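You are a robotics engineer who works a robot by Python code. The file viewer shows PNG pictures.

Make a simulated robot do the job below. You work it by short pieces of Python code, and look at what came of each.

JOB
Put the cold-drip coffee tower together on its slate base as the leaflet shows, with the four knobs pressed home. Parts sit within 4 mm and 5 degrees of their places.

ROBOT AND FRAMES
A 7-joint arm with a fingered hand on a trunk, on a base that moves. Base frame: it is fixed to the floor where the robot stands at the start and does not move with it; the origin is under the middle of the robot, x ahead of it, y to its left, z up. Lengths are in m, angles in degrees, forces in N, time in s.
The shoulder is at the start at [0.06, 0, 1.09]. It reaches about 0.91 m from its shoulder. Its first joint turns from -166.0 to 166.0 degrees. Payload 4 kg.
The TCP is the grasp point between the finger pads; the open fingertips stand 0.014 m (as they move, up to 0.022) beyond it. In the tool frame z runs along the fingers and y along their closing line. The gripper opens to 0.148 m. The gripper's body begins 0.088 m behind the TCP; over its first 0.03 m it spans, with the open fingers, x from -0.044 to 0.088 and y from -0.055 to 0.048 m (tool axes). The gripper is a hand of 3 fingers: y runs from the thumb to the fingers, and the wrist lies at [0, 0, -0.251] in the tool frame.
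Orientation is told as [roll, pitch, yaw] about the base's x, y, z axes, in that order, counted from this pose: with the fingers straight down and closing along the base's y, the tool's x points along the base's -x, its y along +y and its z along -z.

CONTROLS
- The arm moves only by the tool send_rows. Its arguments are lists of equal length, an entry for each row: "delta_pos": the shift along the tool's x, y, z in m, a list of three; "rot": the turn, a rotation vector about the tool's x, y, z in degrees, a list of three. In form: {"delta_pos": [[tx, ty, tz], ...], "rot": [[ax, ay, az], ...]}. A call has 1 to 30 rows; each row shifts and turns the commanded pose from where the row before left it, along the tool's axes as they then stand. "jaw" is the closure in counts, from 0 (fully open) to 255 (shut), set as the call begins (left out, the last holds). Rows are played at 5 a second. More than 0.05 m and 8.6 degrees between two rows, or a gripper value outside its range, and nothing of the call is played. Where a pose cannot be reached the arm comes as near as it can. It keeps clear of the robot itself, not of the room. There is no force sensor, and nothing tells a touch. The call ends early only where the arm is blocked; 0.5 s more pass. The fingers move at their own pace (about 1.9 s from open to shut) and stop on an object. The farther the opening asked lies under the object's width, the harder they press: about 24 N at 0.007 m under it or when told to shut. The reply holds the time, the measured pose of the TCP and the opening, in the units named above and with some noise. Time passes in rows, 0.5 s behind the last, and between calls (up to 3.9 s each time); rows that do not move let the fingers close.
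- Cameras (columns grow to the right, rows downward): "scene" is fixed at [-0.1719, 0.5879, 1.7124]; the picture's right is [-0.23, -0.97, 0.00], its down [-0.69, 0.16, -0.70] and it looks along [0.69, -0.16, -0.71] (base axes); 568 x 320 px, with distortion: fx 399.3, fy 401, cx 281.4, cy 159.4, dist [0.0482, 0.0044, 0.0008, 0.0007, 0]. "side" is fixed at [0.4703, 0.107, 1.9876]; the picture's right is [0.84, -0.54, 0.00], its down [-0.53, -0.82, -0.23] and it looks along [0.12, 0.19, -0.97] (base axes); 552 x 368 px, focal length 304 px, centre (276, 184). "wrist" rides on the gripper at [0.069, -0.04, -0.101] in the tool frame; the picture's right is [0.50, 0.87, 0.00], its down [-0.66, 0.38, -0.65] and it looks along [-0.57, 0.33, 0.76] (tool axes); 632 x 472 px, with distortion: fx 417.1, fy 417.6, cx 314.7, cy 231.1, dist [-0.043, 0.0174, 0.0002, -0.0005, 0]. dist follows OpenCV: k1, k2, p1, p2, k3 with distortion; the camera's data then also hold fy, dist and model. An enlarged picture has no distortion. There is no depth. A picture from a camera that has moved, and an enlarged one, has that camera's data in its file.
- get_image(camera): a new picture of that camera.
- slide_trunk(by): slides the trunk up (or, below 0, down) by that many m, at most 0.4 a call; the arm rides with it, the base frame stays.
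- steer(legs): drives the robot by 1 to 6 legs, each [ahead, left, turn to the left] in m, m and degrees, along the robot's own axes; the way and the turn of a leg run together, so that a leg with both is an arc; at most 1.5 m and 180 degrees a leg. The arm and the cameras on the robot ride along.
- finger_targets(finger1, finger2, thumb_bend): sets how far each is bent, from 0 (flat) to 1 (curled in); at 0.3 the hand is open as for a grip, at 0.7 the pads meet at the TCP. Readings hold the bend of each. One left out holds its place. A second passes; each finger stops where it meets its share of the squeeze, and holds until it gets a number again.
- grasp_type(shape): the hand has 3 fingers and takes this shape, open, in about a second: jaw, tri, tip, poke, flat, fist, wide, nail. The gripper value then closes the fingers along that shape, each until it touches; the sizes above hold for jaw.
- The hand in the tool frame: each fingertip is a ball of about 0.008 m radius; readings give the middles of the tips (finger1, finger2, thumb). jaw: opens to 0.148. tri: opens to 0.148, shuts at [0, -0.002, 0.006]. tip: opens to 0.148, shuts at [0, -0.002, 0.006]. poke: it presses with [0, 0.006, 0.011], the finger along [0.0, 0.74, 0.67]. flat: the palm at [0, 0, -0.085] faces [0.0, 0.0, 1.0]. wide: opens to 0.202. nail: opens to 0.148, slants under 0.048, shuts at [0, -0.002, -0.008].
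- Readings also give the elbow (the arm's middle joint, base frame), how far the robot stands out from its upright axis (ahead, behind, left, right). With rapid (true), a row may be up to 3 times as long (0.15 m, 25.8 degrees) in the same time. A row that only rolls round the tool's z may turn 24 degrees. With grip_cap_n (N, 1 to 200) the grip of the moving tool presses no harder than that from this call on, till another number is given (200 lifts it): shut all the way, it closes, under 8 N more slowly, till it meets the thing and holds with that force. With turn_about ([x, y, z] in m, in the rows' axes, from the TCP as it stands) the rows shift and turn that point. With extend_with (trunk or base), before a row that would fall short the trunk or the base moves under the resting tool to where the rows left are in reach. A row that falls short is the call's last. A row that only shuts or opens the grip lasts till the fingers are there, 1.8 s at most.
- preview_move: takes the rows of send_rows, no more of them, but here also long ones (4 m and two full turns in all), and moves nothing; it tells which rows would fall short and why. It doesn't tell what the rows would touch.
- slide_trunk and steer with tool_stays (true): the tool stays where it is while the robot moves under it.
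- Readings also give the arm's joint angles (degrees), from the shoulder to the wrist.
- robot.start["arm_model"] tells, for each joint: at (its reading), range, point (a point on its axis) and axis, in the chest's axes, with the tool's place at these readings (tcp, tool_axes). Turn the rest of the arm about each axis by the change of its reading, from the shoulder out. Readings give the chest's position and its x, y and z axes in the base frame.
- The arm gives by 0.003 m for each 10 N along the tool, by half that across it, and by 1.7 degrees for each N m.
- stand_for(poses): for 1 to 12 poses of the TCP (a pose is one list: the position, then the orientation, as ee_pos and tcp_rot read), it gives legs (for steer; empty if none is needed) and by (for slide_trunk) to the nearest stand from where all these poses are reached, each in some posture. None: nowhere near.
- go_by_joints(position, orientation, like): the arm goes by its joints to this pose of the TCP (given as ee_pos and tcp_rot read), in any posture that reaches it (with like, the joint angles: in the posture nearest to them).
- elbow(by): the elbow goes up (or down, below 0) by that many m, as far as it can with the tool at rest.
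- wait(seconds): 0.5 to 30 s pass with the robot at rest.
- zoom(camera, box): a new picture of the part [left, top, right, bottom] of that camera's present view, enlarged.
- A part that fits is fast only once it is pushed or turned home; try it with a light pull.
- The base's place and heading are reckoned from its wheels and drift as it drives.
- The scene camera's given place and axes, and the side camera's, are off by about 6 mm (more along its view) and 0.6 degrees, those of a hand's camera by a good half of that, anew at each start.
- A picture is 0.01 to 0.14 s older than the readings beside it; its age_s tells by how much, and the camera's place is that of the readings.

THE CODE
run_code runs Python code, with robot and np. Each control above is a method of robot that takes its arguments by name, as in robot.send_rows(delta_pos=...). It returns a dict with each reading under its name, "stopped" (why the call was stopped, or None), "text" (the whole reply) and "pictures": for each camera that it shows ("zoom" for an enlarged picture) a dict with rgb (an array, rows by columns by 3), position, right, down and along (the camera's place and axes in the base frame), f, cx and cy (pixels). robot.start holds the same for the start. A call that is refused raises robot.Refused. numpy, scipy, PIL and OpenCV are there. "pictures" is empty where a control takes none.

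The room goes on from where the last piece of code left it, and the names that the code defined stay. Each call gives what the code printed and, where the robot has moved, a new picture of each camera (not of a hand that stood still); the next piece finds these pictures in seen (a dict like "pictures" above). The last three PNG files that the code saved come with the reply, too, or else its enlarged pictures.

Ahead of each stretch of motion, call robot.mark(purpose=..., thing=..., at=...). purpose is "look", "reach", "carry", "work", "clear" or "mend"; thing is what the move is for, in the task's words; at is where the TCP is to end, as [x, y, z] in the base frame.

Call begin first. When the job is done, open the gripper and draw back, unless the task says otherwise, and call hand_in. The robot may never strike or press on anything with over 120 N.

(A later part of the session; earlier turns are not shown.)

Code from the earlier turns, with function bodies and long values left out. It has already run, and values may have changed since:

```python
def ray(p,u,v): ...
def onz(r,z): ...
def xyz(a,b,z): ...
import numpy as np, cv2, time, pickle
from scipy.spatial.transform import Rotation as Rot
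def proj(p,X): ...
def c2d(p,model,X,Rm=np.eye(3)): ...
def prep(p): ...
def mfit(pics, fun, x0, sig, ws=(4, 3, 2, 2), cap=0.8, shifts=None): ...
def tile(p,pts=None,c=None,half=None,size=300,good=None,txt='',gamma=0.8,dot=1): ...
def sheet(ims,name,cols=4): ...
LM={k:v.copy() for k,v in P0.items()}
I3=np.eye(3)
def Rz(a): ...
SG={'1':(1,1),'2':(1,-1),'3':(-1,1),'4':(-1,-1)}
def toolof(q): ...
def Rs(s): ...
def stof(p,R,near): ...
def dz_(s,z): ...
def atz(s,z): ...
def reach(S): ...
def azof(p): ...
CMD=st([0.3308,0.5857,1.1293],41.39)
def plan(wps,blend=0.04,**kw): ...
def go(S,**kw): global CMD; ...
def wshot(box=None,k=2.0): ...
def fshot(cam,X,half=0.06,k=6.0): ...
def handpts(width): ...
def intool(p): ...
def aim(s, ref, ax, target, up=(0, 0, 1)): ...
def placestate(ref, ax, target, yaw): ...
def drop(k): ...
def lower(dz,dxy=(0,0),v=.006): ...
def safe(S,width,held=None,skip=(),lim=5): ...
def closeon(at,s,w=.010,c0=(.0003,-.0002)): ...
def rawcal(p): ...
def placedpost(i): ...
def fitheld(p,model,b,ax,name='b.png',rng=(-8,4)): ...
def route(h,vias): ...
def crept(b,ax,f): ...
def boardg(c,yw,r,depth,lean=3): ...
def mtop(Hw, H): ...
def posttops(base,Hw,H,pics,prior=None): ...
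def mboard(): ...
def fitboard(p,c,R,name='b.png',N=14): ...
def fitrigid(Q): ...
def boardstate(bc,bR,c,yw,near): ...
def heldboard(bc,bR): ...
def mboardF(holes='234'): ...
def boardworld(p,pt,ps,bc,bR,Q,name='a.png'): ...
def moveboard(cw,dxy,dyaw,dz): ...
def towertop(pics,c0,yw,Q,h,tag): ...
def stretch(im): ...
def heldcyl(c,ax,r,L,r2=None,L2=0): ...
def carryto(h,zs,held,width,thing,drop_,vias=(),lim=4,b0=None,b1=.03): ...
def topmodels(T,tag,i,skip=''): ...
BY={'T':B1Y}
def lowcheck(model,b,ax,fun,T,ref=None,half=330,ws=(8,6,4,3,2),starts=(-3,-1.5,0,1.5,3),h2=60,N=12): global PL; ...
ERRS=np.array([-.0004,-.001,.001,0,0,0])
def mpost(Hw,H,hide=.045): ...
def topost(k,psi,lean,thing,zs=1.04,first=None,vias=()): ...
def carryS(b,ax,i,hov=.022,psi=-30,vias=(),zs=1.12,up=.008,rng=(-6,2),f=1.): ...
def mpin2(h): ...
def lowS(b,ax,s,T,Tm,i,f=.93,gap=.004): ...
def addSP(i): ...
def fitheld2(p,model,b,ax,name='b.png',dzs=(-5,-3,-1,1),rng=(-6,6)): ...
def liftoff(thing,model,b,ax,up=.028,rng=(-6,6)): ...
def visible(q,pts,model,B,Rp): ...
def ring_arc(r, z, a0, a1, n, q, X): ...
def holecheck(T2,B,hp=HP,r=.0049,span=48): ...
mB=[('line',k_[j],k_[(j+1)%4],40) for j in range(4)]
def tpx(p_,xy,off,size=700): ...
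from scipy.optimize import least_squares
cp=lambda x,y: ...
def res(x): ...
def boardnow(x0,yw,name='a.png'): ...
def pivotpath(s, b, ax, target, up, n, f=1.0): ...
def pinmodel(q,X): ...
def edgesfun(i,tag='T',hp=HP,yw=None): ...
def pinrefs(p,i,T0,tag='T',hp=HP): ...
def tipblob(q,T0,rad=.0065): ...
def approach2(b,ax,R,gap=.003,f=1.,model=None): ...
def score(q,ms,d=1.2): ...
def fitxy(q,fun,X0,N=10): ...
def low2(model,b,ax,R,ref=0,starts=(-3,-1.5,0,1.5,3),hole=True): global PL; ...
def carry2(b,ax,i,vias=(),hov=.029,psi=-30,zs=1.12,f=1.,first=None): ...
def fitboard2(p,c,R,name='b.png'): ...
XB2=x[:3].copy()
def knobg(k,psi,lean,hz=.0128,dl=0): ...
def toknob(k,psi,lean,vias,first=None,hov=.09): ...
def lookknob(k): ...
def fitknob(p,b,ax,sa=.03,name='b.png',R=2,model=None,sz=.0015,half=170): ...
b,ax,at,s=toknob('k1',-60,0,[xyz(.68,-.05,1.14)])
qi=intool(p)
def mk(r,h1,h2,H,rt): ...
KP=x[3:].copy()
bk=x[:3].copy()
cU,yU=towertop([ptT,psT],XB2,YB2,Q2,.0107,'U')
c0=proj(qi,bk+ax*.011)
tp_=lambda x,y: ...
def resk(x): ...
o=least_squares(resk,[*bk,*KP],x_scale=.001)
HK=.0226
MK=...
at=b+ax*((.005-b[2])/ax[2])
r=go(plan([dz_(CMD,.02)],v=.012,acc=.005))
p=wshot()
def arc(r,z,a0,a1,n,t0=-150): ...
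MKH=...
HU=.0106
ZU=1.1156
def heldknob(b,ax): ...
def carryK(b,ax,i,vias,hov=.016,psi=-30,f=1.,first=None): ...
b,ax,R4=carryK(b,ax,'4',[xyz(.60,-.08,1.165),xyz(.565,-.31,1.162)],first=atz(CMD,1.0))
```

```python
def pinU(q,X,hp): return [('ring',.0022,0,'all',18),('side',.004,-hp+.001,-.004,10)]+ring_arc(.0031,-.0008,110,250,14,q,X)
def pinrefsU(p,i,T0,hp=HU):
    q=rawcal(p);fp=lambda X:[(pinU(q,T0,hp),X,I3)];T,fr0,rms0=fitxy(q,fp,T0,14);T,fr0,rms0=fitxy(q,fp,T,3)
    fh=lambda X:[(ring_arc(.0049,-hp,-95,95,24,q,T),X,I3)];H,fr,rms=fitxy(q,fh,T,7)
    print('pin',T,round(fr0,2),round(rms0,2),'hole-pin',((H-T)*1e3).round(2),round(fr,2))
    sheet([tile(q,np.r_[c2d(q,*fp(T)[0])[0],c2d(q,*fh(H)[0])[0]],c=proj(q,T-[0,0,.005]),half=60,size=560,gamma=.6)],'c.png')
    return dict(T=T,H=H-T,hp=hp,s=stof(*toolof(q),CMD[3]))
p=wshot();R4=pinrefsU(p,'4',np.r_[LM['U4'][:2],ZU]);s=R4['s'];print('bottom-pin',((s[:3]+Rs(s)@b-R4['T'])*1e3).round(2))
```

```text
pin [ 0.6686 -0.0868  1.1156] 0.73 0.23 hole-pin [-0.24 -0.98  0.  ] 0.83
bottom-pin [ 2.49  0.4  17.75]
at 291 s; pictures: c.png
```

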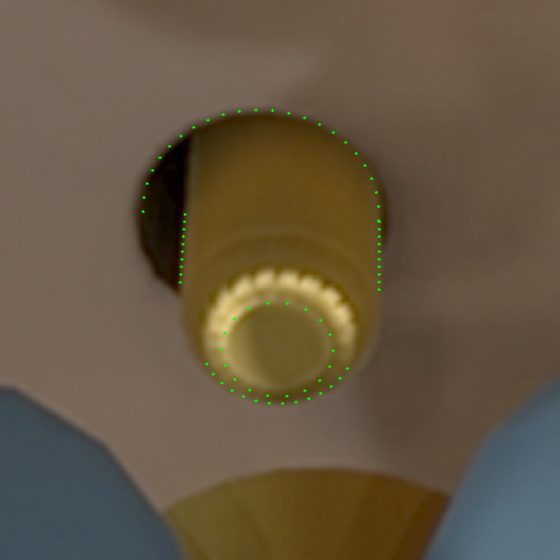

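```python
def visible(q,P,width=.017,extra=None):
    H=handpts(width)[:45]
    if extra is not None:H=np.r_[H,extra]
    pT,RT=toolof(q);C=pT+H[:,:3]@RT.T-q['position'];d=P-q['position'];L=np.linalg.norm(d,axis=1);d=d/L[:,None]
    t=np.clip(d@C.T,0,L[:,None]);dist=np.linalg.norm(d[:,None]*t[...,None]-C[None],axis=2)-H[:,3]-.002
    uv=np.array([proj(q,x) for x in P]);h,w=q['rgb'].shape[:2]
    return (dist.min(1)>0)&(uv[:,0]>20)&(uv[:,0]<w-20)&(uv[:,1]>20)&(uv[:,1]<h-20)&(d@q['along']>.2)
def boardsegs(q,c,yw,holes='1234',width=.017,extra=None,centre=True,span=80):
    R=Rz(yw);w=.0846;seg=[];cam=R.T@(q['position']-c)
    k=np.array([(w,w,0),(-w,w,0),(-w,-w,0),(w,-w,0)])
    for j in range(4):
        a,b_=k[j],k[(j+1)%4];P=np.linspace(a,b_,61);nrm=(a+b_)/2/w
        if cam@nrm>w+.002: P=P-[0,0,.0103*0]   # near side: the top edge is faint but there
        seg+=[(P[m],P[m+1]) for m in range(2,58)]
    for i in holes:
        o=np.r_[SG[i],0]*.0657;t0=np.arctan2(*(cam-o)[1::-1]);A=t0+np.radians(np.linspace(-span,span,21));P=o+np.c_[.0049*np.cos(A),.0049*np.sin(A),0*A];seg+=list(zip(P[:-1],P[1:]))
    if centre:
        A=np.radians(np.linspace(0,360,49));P=np.c_[.0079*np.cos(A),.0079*np.sin(A),0*A];seg+=list(zip(P[:-1],P[1:]))
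    M=np.array([(a+b_)/2 for a,b_ in seg])@R.T+c;ok=visible(q,M,width,extra)
    return [('line',tuple(a),tuple(b_),1) for (a,b_),o in zip(seg,ok) if o]
def boardU(q,c0,holes='1234',extra=None,name=None,width=.017,centre=True,span=80):
    prep(q);m=boardsegs(q,c0,BY['U'],holes,width,extra,centre,span);f=lambda x:[(m,x[:3],Rot.from_rotvec(x[3:]).as_matrix()@Rz(BY['U']))];best=None
    for d in[(0,0,0),(1.5,0,0),(-1.5,0,0),(0,1.5,0),(0,-1.5,0),(0,0,1.5),(0,0,-1.5)]:
        x,sd,fr,rms=mfit([q],f,[*(c0+np.array(d)*1e-3),0,0,0],[.003,.003,.002,.004,.004,.008],(8,6,4,3,2));sc=score(q,f(x))
        if best is None or sc>best[0]:best=(sc,x,sd,fr,rms)
    sc,x,sd,fr,rms=best;print('board',x[:3],np.degrees(x[3:]).round(2),round(fr,2),round(rms,2),len(m))
    a=c2d(q,*f(x)[0])[0]
    if name: sheet([tile(q,a,c=(q['cx'],q['cy']-100),half=640,size=800,gamma=.65)],name)
    return x[:3],f(x)[0][2],a
q=rawcal(p);c0=R4['T']+R4['H']-Rz(BY['U'])@(np.r_[SG['4'],0]*.0657)-[0,0,HU]
cb,Rb,_=boardU(q,c0,extra=heldknob(b,ax),name='a.png');print('hole',cb+Rb@(np.r_[SG['4'],0]*.0657), R4['T']+R4['H'])
```

```text
board [0.6962 0.0012 1.1065] [-0.01  0.06 -0.17] 0.68 0.38 94
hole [ 0.6676 -0.0872  1.1066] [ 0.6684 -0.0877  1.1156]
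at 291 s; pictures: a.png
```

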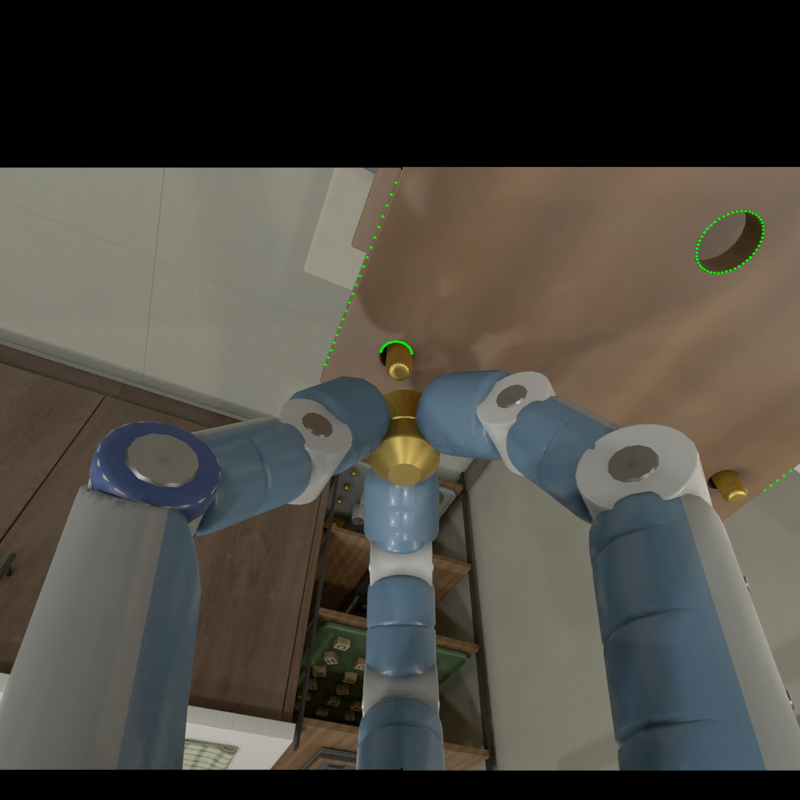

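```python
def hoverU(p,i,b,ax):
    q=rawcal(p);R=pinrefsU(p,i,np.r_[LM['U'+i][:2],ZU]);o=np.r_[SG[i],0]*.0657
    cb,Rb,_=boardU(q,R['T']+R['H']-Rz(BY['U'])@o-[0,0,HU],extra=heldknob(b,ax));H=cb+Rb@o
    T=onz(ray(q,*proj(q,R['T'])),H[2]+HU);s=R['s'];print('pin-hole',((T-H)*1e3).round(2),'bottom-pin',((s[:3]+Rs(s)@b-T)*1e3).round(2),'axis',np.degrees(Rs(s)@ax)[:2].round(2))
    return dict(T=T,off=T-H,c=cb,s=s,i=i)
def lowU(b,ax,R,holes=None,R_=.7):
    global PL
    p=PL=wshot();b,ax=fitknob(p,b,ax,model=MKH,R=R_,name=None);q=rawcal(p);s=stof(*toolof(q),CMD[3]);o=np.r_[SG[R['i']],0]*.0657
    cb,Rb,a=boardU(q,R['c'],holes=holes or '1234',extra=heldknob(b,ax),span=55);T=cb+Rb@o+R['off'];B=s[:3]+Rs(s)@b
    print('knob-pin',((B-T)*1e3).round(2),'axis',np.degrees(Rs(s)@ax)[:2].round(2))
    e1=np.cross([0,1,0],ax);e1/=np.linalg.norm(e1);a=np.r_[a,c2d(intool(p),MKH,b,np.array([e1,np.cross(ax,e1),ax]).T)[0]]
    sheet([tile(q,a,c=(q['cx'],q['cy']-100),half=640,size=500,gamma=.65),tile(q,a,c=proj(q,B+[0,0,.004]),half=110,size=500,gamma=.6)],'a.png')
    return b,ax,s,B,T
RU=hoverU(p,'4',b,ax)
def approachK(b,ax,R,gap=.003,f=1.):
    bp,ap=crept(b,ax,f);g=aim(R['s'],bp,ap,R['T']+[0,0,gap])
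    S=plan([dz_(g,.006),g],.005,v=.006,acc=.003,w=2.);print('reach',reach(S).max().round(3));assert reach(S).max()<.662;go(S)
    return lowU(bp,ap,R)
b1,ax1,s,B,T=approachK(b,ax,RU)
```

```text
pin [ 0.6686 -0.0868  1.1156] 0.73 0.23 hole-pin [-0.24 -0.98  0.  ] 0.83
board [0.6962 0.0012 1.1065] [-0.01  0.06 -0.17] 0.68 0.38 94
pin-hole [ 0.18  1.12 10.6 ] bottom-pin [ 3.29 -0.31 16.15] axis [ 1.26 -0.03]
reach 0.625
t 291.8 read-cmd [-0.8 -1.9  0.1] [-0.3 -0.1 -0.1] w 0.0166 q [57, 48, -54, 57, 38, 85, -78]
in hand [ 1.24  0.99 16.78] axis [-0.0652  0.0382 -0.9971] fit 0.76 0.47 sd [0.24 0.2  0.37]
board [ 0.6965 -0.0018  1.1077] [ 0.05  0.02 -0.14] 0.74 0.4 76
knob-pin [-0.81 -0.7   1.58] axis [0.52 0.14]
at 292 s; pictures: scene, wrist, side, c.png, a.png
```

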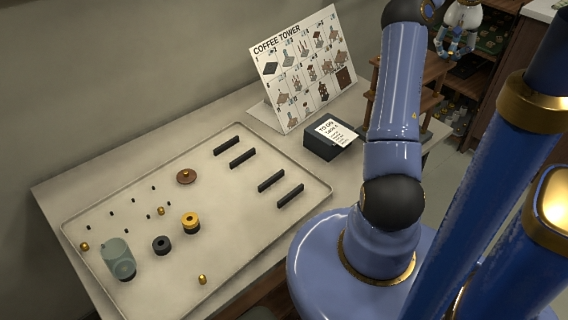

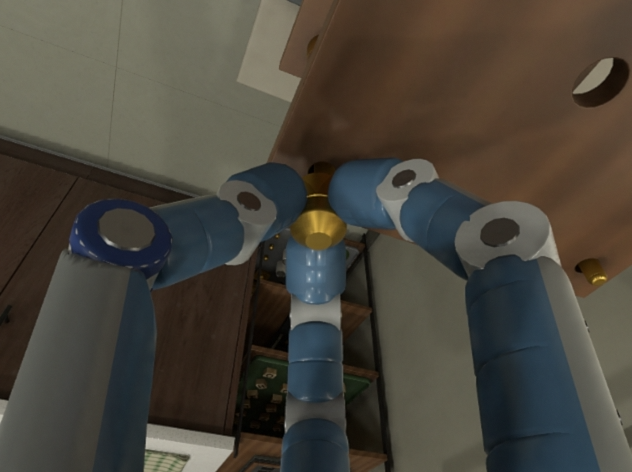

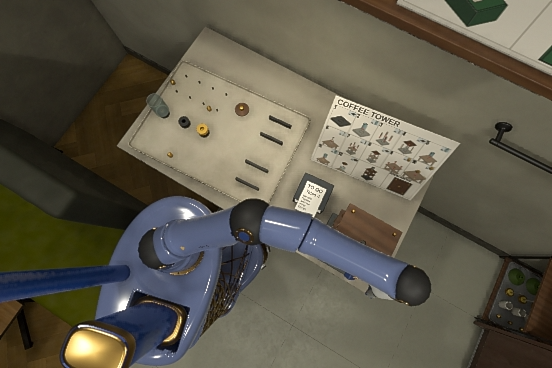

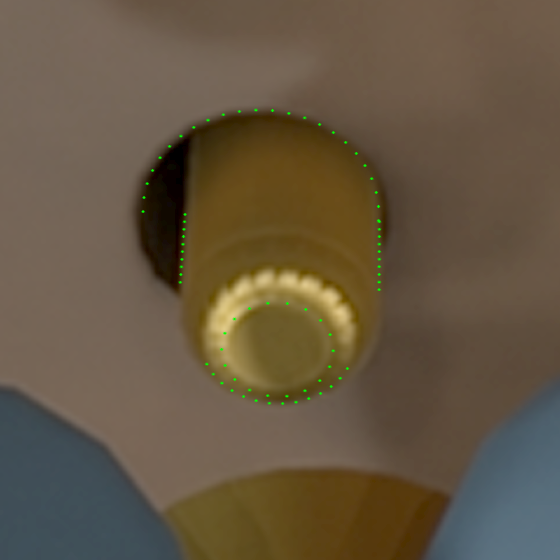

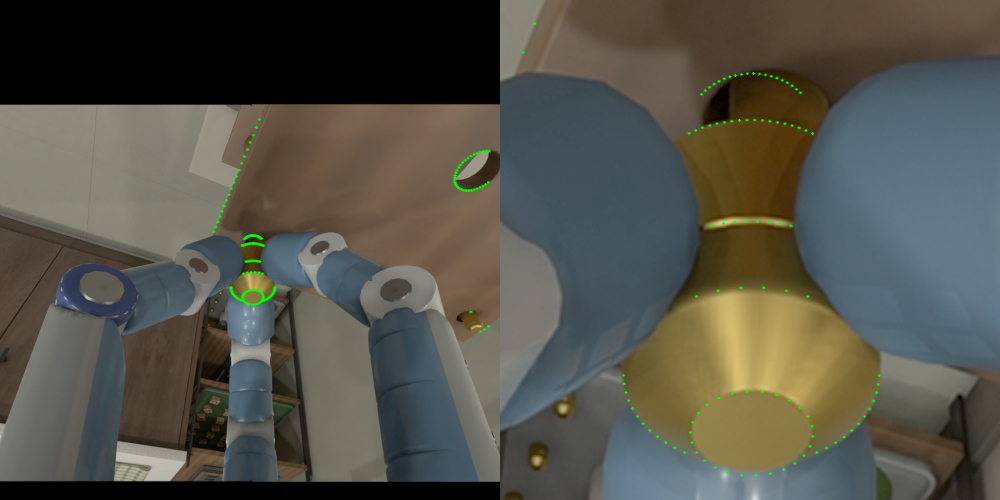

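```python
def boardsegs(q,c,yw,holes='1234',width=.017,extra=None,centre=True,span=80):
    R=Rz(yw);w=.0846;seg=[];cam=R.T@(q['position']-c)
    k=np.array([(w,w,0),(-w,w,0),(-w,-w,0),(w,-w,0)])
    for j in range(4):
        a,b_=k[j],k[(j+1)%4];P=np.linspace(a,b_,61);nrm=(a+b_)/2/w
        seg+=[(P[m],P[m+1]) for m in range(2,58)]
        if cam@nrm>w+.008: P=P-[0,0,.0103];seg+=[(P[m],P[m+1]) for m in range(2,58)]
    for i in holes:
        o=np.r_[SG[i],0]*.0657;t0=np.arctan2(*(cam-o)[1::-1]);A=t0+np.radians(np.linspace(-span,span,31));P=o+np.c_[.0049*np.cos(A),.0049*np.sin(A),0*A];seg+=list(zip(P[:-1],P[1:]))
    if centre:
        A=np.radians(np.linspace(0,360,49));P=np.c_[.0079*np.cos(A),.0079*np.sin(A),0*A];seg+=list(zip(P[:-1],P[1:]))
    M=np.array([(a+b_)/2 for a,b_ in seg])@R.T+c;ok=visible(q,M,width,extra)
    return [('line',tuple(a),tuple(b_),1) for (a,b_),o in zip(seg,ok) if o]
def boardU(q,c0,holes='1234',extra=None,name=None,width=.017,centre=True,span=80):
    prep(q);m=boardsegs(q,c0,BY['U'],holes,width,extra,centre,span);f=lambda x:[(m,x[:3],Rot.from_rotvec(x[3:]).as_matrix()@Rz(BY['U']))];best=None
    for d in [(i,j,k) for i in(-2,0,2) for j in(-2,0,2) for k in(-1.5,1.5)]:
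        x,sd,fr,rms=mfit([q],f,[*(c0+np.array(d)*1e-3),0,0,0],[.003,.003,.002,.004,.004,.008],(8,6,4,3,2));sc=score(q,f(x))
        if best is None or sc>best[0]:best=(sc,x,sd,fr,rms)
    sc,x,sd,fr,rms=best;print('board',x[:3],np.degrees(x[3:]).round(2),round(fr,2),round(rms,2),len(m))
    a=c2d(q,*f(x)[0])[0]
    if name: sheet([tile(q,a,c=(q['cx'],q['cy']-100),half=640,size=800,gamma=.65)],name)
    return x[:3],f(x)[0][2],a
pH=p;RU=hoverU(pH,'4',b,ax)
b1,ax1,s,B,T=lowU(b1,ax1,RU)
```

```text
pin [ 0.6686 -0.0868  1.1156] 0.73 0.23 hole-pin [-0.24 -0.98  0.  ] 0.83
board [0.6961 0.0014 1.1063] [ 0.12 -0.01  0.16] 0.72 0.49 124
pin-hole [ 0.04  0.95 10.6 ] bottom-pin [ 3.05 -0.09 16.64] axis [ 1.26 -0.03]
in hand [ 1.23  0.98 16.86] axis [-0.072   0.0429 -0.9965] fit 0.82 0.48 sd [0.24 0.2  0.36]
board [ 0.6983 -0.0014  1.1055] [ 0.06 -0.1  -0.19] 0.87 0.4 106
knob-pin [-2.38 -0.97  3.71] axis [ 0.91 -0.13]
at 292 s; pictures: c.png, a.png
```

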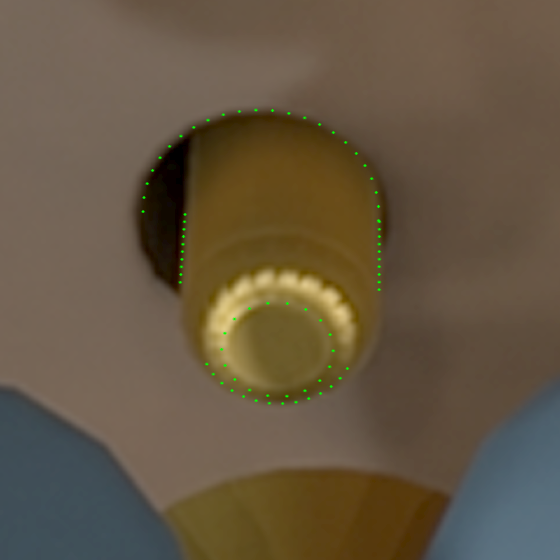

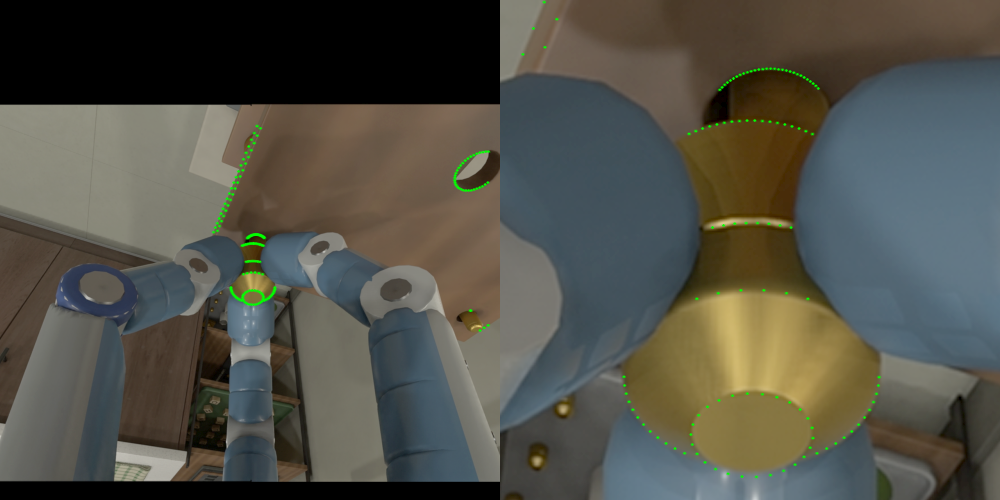

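```python
RU['c']=np.array([.6983,-.0005,1.1055])
g=CMD.copy();g[:3]+=[.0021,.0009,-.0015];go(plan([g],v=.002,acc=.002))
b1,ax1,s,B,T=lowU(b1,ax1,RU)
```

```text
t 292.5 read-cmd [-2.  -2.4  1.4] [-0.3 -0.1 -0.1] w 0.0166 q [57, 48, -53, 57, 38, 85, -78]
in hand [ 1.16  1.15 16.87] axis [-0.0749  0.0465 -0.9961] fit 0.83 0.54 sd [0.25 0.2  0.37]
board [ 0.6989 -0.0001  1.1047] [ 0.08 -0.2  -0.27] 0.81 0.4 114
knob-pin [-0.37 -0.29  2.46] axis [ 1.05 -0.25]
at 293 s; pictures: scene, wrist, side, a.png
```

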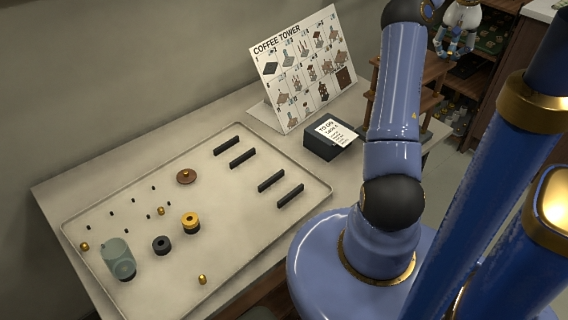

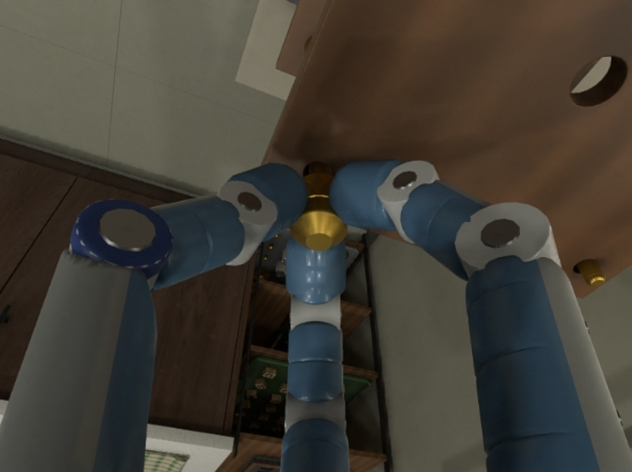

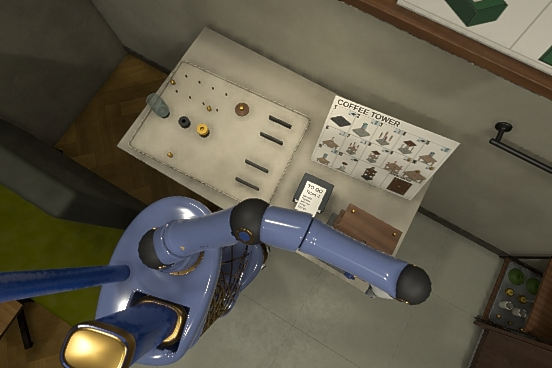

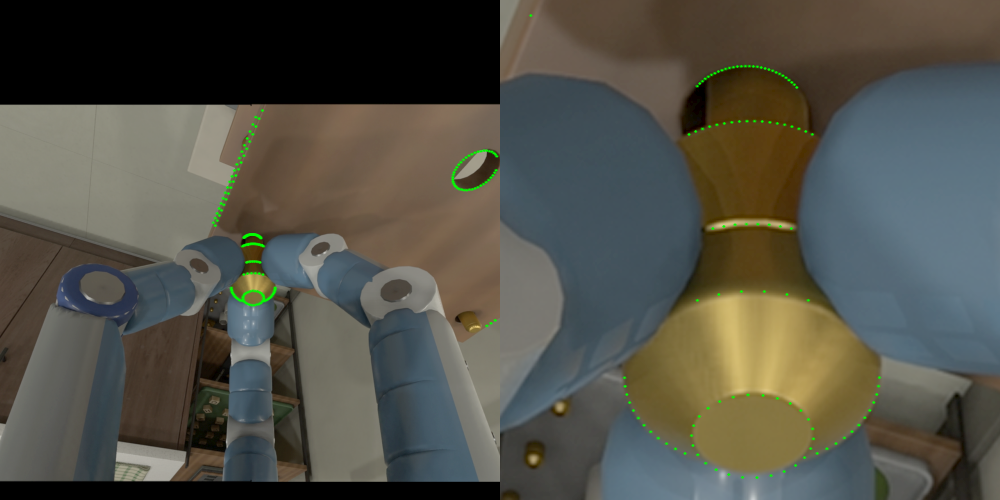

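```python
r=lower(.007,(.0003,.0002),v=.003)
b2,ax2,s,B,T=lowU(b1,ax1,RU,holes='123');print('moved in hand',((b2-b1)*1e3).round(2))
```

```text
t 293.4 read-cmd [-1.9 -1.2  1.7] [-0.3 -0.1 -0.1] w 0.0164 q [56, 48, -53, 58, 38, 84, -78]
in hand [ 1.31  1.13 16.66] axis [-0.0713  0.0409 -0.9966] fit 0.72 0.36 sd [0.22 0.19 0.36]
board [0.698  0.002  1.1057] [ 0.1  -0.02 -0.04] 0.86 0.46 90
knob-pin [ 0.05  0.21 -4.41] axis [ 0.72 -0.23]
moved in hand [ 0.15 -0.02 -0.21]
at 293 s; pictures: scene, wrist, side, a.png
```

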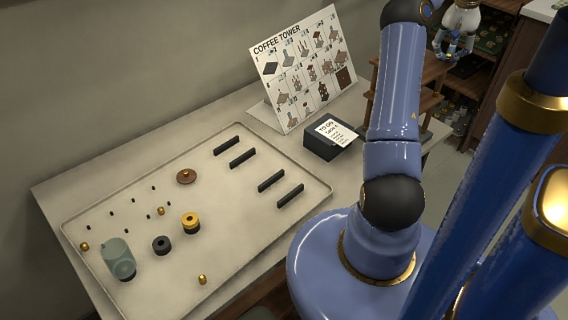

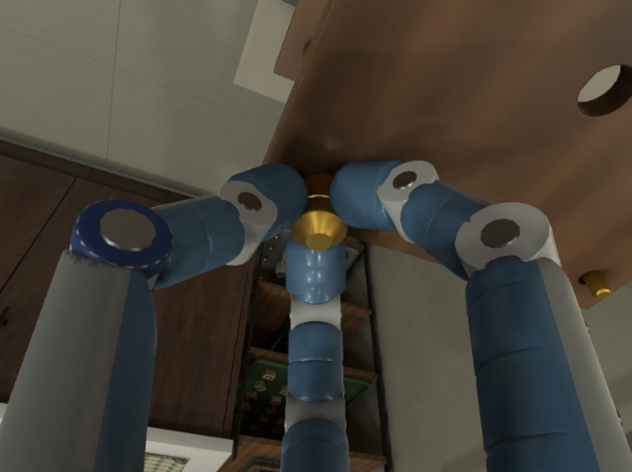

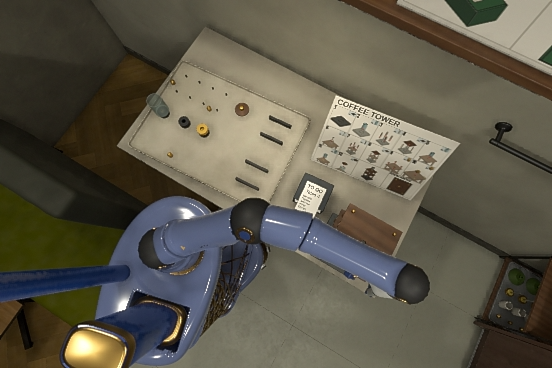

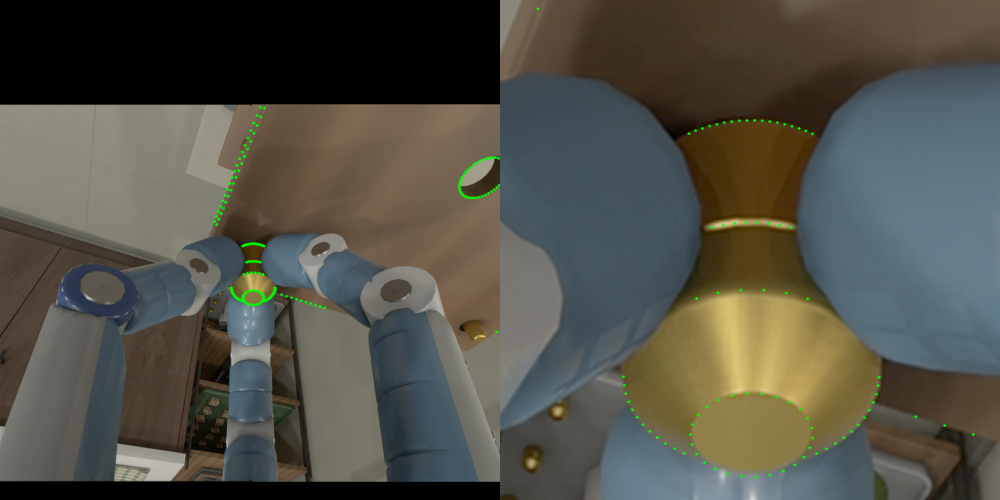

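```python
robot.mark(purpose='work',thing='knob',at=dz_(CMD,-.0075)[:3].tolist())
r=lower(.0075,v=.002);print(r['fingertips'])
b3,ax3,s,B,T=lowU(b2,ax2,RU,holes='123');print('moved in hand',((b3-b2)*1e3).round(2))
def sceneK(i,name='b.png'):
    ps=fshot('scene',LM['U'+i],.06);prep(ps);X=np.r_[LM['U'+i][:2],XB2[2]]
    a=np.r_[c2d(ps,MK,X,I3)[0][::2],c2d(ps,mB,cU,Rz(yU))[0]]
    pw=fshot('scene',LM['Tc']+[0,0,.03],.2);prep(pw)
    a2=np.r_[c2d(pw,mB,cU,Rz(yU))[0],c2d(pw,mB,LM['Tc']+[-.0007,-.0004,0],Rz(BY['T']))[0]]
    sheet([tile(ps,a,c=proj(ps,X+[0,0,.012]),half=ps['f']/1.25*.035,size=560,gamma=.6),tile(pw,a2,c=proj(pw,LM['Tc']+[0,0,.03]),half=pw['rgb'].shape[0]*.5,size=560,gamma=.7)],name)
sceneK('4')
```

```text
t 294.6 read-cmd [-0.6 -3.2  3.9] [-0.1  0.1 -0.1] w 0.0167 q [56, 49, -53, 59, 38, 83, -78]
[[0.0103, 0.0077, 0.0049], [-0.0114, 0.008, 0.0043], [0.0006, -0.0126, 0.0037]]
in hand [ 1.23  1.34 16.19] axis [-0.0693  0.0376 -0.9969] fit 0.71 0.39 sd [0.24 0.2  0.35]
board [0.6967 0.0009 1.1055] [ 0.14 -0.06  0.03] 0.73 0.42 83
knob-pin [-0.13  0.53 -8.55] axis [ 0.46 -0.08]
moved in hand [-0.08  0.21 -0.47]
at 295 s; pictures: scene, wrist, side, a.png, b.png
```

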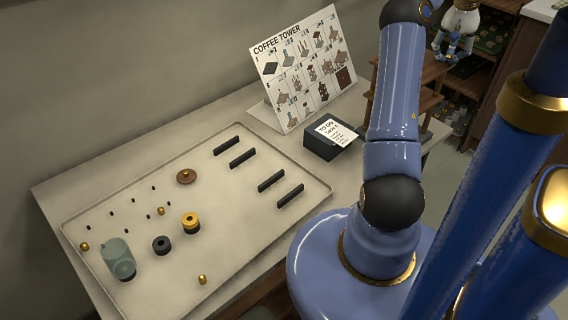

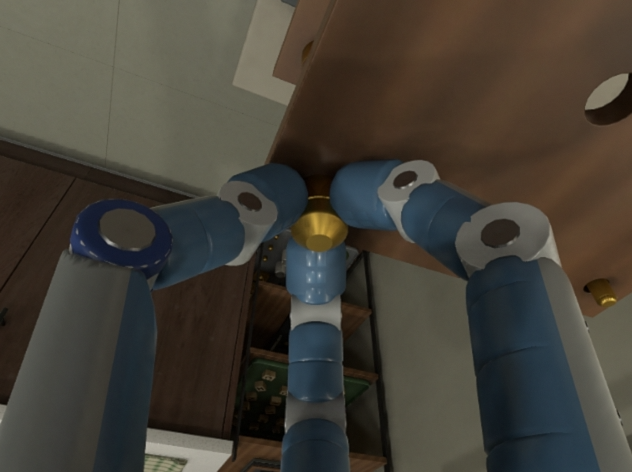

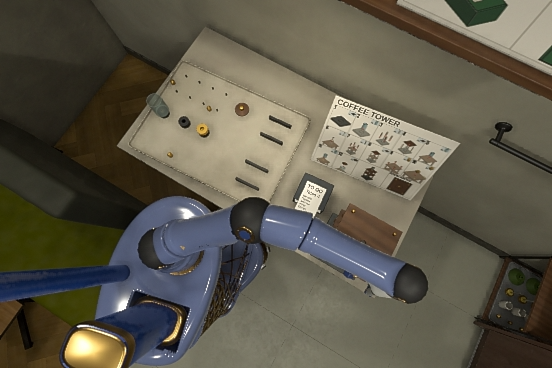

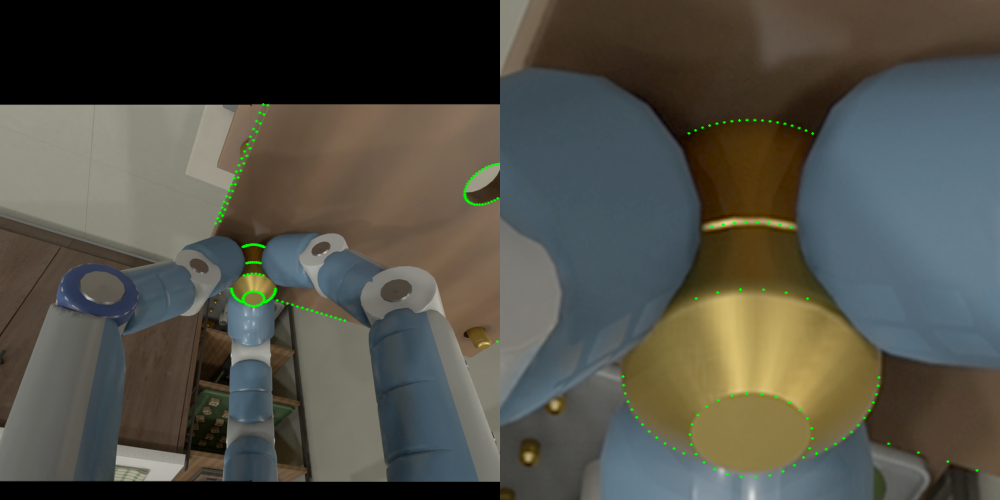

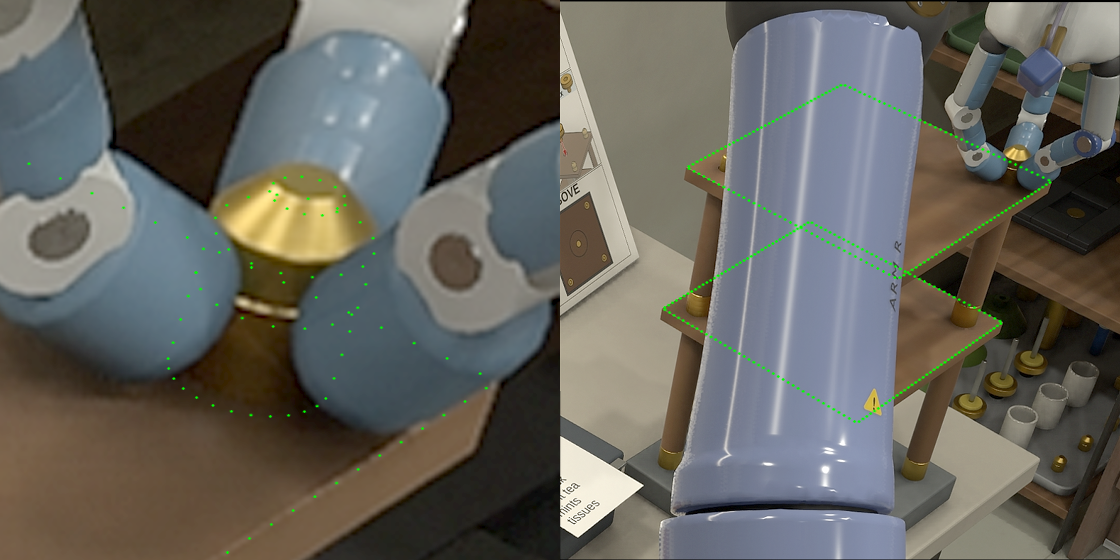

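```python
r=lower(.004,v=.001);print(r['fingertips'])
b4,ax4,s,B,T=lowU(b3,ax3,RU,holes='123');print('moved in hand',((b4-b2)*1e3).round(2))
sceneK('4')
```

```text
t 295.9 read-cmd [-2.5 -3.5  7.6] [-0.3  0.1 -0.3] w 0.0167 q [55, 49, -55, 59, 39, 83, -79]
[[0.0103, 0.0077, 0.0049], [-0.0114, 0.008, 0.0043], [0.0002, -0.0114, 0.0035]]
in hand [ 0.08  1.77 16.74] axis [-0.073   0.0572 -0.9957] fit 0.77 0.47 sd [0.35 0.23 0.5 ]
board [ 0.6973 -0.0004  1.1042] [ 0.1  -0.03 -0.08] 0.8 0.38 79
knob-pin [  0.37  -0.4  -10.18] axis [1.42 0.26]
moved in hand [-1.23  0.64  0.08]
at 296 s; pictures: scene, wrist, side, a.png, b.png
```

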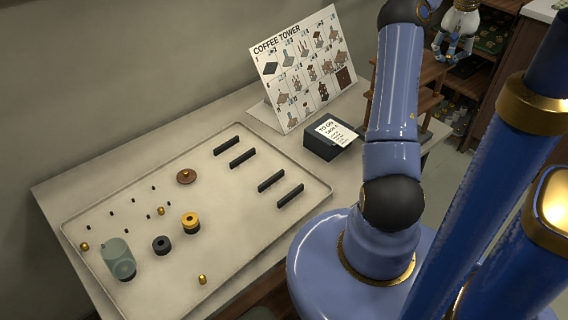

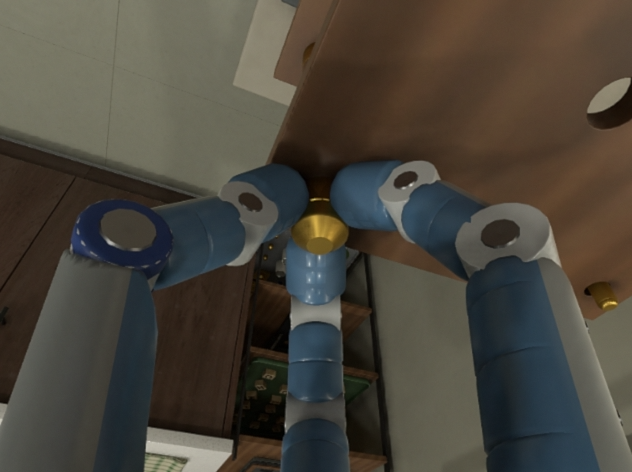

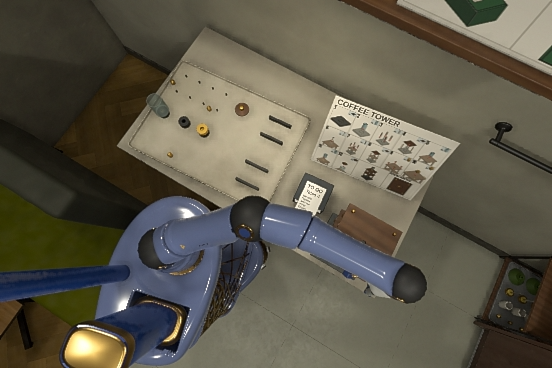

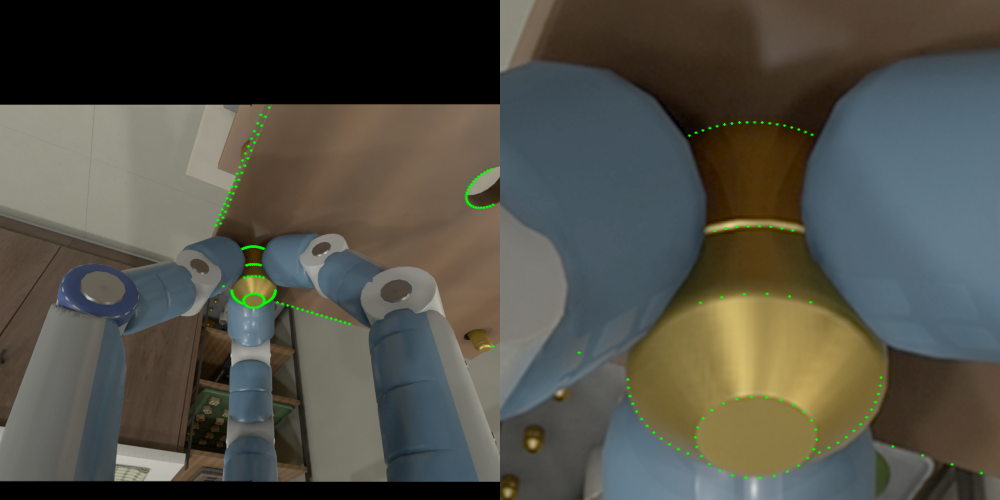

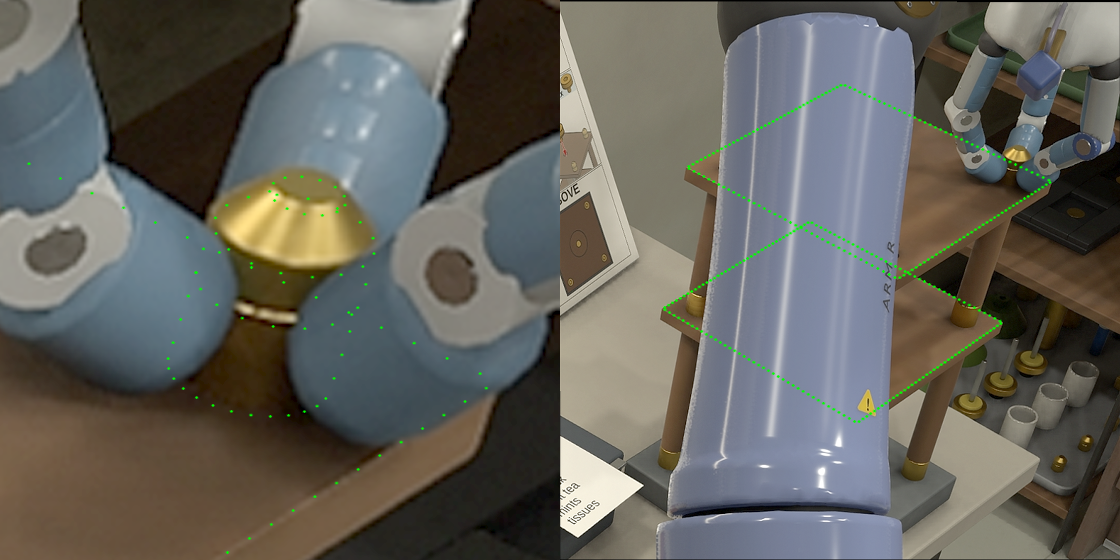

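```python
def knobscene(i,held=True,name='b.png',cam='scene'):
    ps=fshot(cam,LM['U'+i],.06);prep(ps);X=np.r_[LM['U'+i][:2],XB2[2]];R=Rz(yU);w=.0846;sg=np.array(SG[i],float);cam_=R.T@(ps['position']-cU);m=[]
    for a,b_,n in(((sg[0]*w,sg[1]*(w-.002)),(sg[0]*w,sg[1]*(w-.06)),(sg[0],0)),((sg[0]*(w-.002),sg[1]*w),(sg[0]*(w-.06),sg[1]*w),(0,sg[1]))):
        m.append(('line',(*a,0),(*b_,0),30))
        if cam_[:2]@n>w: m.append(('line',(*a,-.0103),(*b_,-.0103),30))
    m.append(('line',(sg[0]*w,sg[1]*w,-.001),(sg[0]*w,sg[1]*w,-.009),10))
    fb=lambda X_:[(m,X_,R)];C,fr,rms=fitxy(ps,fb,cU.copy(),4);X1=X+C-cU
    mk=[('ring',.00405,HK,'all',20),('ring',.0087,.0175,'all',30)]+ring_arc(.0088,.0112,-25,25,8,ps,X1)+([] if held else [('ring',.0088,0,'front',20),('side',.0088,.001,.016,10)])
    rt=np.array(ps['right']);best=None
    for z0 in(0,.001,.002,.003):
        f=lambda x:[(mk,X1+rt*x[0]+[0,0,x[1]],I3)];x,sd,fr2,rms2=mfit([ps],f,[0,z0],[.001,.003],(3,2,1.5));sc=score(ps,f(x))
        if best is None or sc>best[0]:best=(sc,x,fr2)
    x=best[1];print('board shift',((C-cU)*1e3).round(1),round(fr,2),'knob sideways, gap',(x*1e3).round(2),round(best[2],2))
    a=np.r_[c2d(ps,*fb(C)[0])[0],c2d(ps,*f(x)[0])[0]]
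    sheet([tile(ps,a,c=proj(ps,X+[0,0,.008]),half=ps['f']/1.25*.03,size=640,gamma=.45)],name)
knobscene('4')
p=wshot();b4,ax4=fitknob(p,b3-[0,0,.001],ax3,model=MKH,R=1,half=110,name='c.png',sa=.015)
```

```text
board shift [ 1.6 -2.4 -0. ] 0.57 knob sideways, gap [-1.4   0.17] 0.6
in hand [ 1.14  1.71 15.23] axis [-0.0734  0.0345 -0.9967] fit 0.78 0.45 sd [0.24 0.19 0.34]
at 296 s; pictures: b.png, c.png
```

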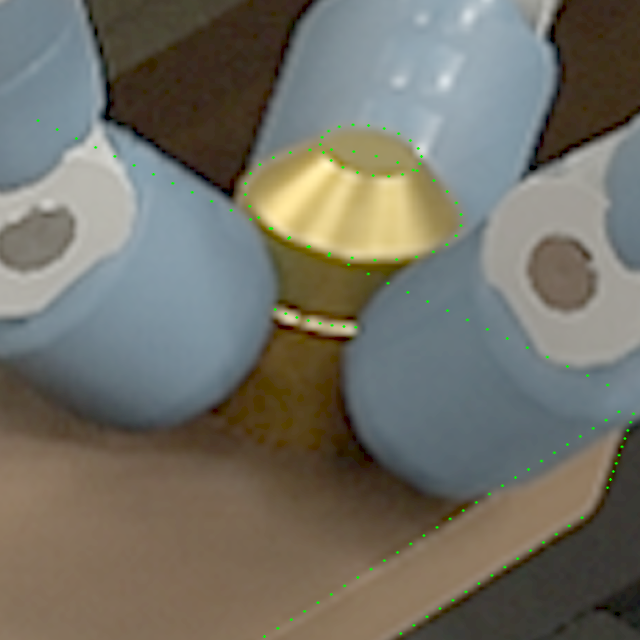

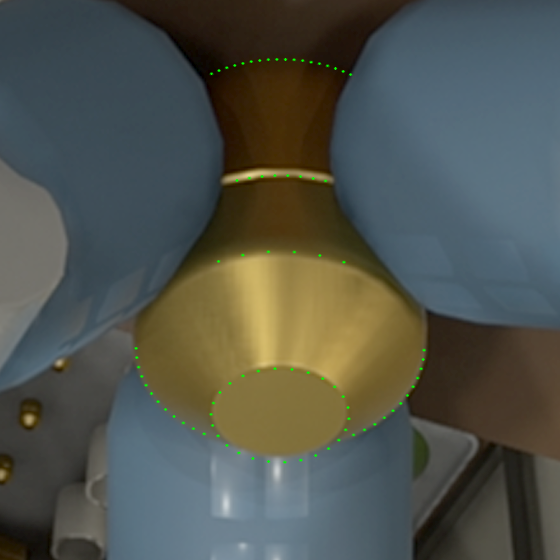

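```python
i='4';ps=fshot('scene',LM['U'+i],.06);X=np.r_[LM['U'+i][:2],XB2[2]];c0=proj(ps,X+[0,0,.008]);hf=ps['f']/1.25*.03
tq=lambda x,y:c0+(np.array([x,y])-320)*hf/320
cor=onz(ray(ps,*tq(619,432)),XB2[2]-.001);cor0=cU+Rz(yU)@[-.0846,-.0846,0];print('corner shift',(cor-cor0)*1e3)
e=onz(ray(ps,*tq(300,640)),XB2[2]-.001);print('edge pt',Rz(yU).T@(e-cor)*1e3)
pin=cor+Rz(yU)@[.0189,.0189,0]+[0,.00095,0]
for z in(.0226,.0236,.0246):print(z,(proj(ps,pin+[0,0,z])-c0)*320/hf+320)
print('bottom front',(proj(ps,pin+.0088*np.r_[(ps['position']-pin)[:2]/np.linalg.norm((ps['position']-pin)[:2]),0])-c0)*320/hf+320)
sheet([tile(ps,c2d(ps,MK,pin,I3)[0][::2],c=c0,half=hf,size=640,gamma=.45)],'b.png')
```

```text
corner shift [-1.0836  0.6436 -1.0523]
edge pt [-0.4535 47.758   0.    ]
0.0226 [363.8827 184.3472]
0.0236 [367.3902 173.7126]
0.0246 [370.9023 163.0645]
bottom front [268.7412 472.8059]
at 296 s; pictures: b.png
```

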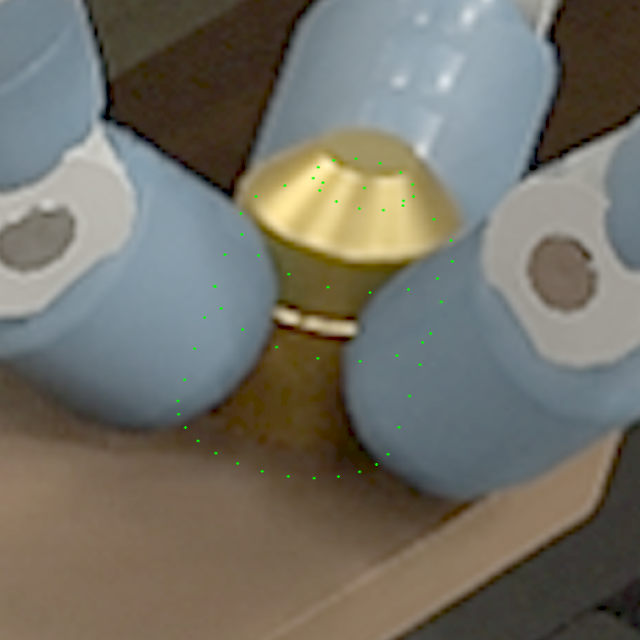

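```python
r=lower(.004,v=.001);print(r['fingertips'])
b5,ax5,s,B,T=lowU(b4-[0,0,.0007],ax4,RU,holes='123',R_=1);print('moved in hand',((b5-b2)*1e3).round(2))
sceneK('4')
```

```text
t 296.9 read-cmd [-3.2 -1.7 10. ] [-0.3  0.2 -0.4] w 0.0173 q [55, 49, -55, 60, 39, 82, -79]
[[0.0103, 0.0077, 0.0049], [-0.0128, 0.008, 0.0041], [0.0002, -0.0114, 0.0035]]
in hand [ 0.79  2.07 14.21] axis [-0.0707  0.0302 -0.997 ] fit 0.74 0.5 sd [0.31 0.23 0.37]
board [0.6978 0.0001 1.1053] [ 0.1  -0.03 -0.14] 0.82 0.43 80
knob-pin [ 0.11  0.59 -9.02] axis [-0.11 -0.03]
moved in hand [-0.52  0.94 -2.45]
at 297 s; pictures: scene, wrist, side, a.png, b.png
```

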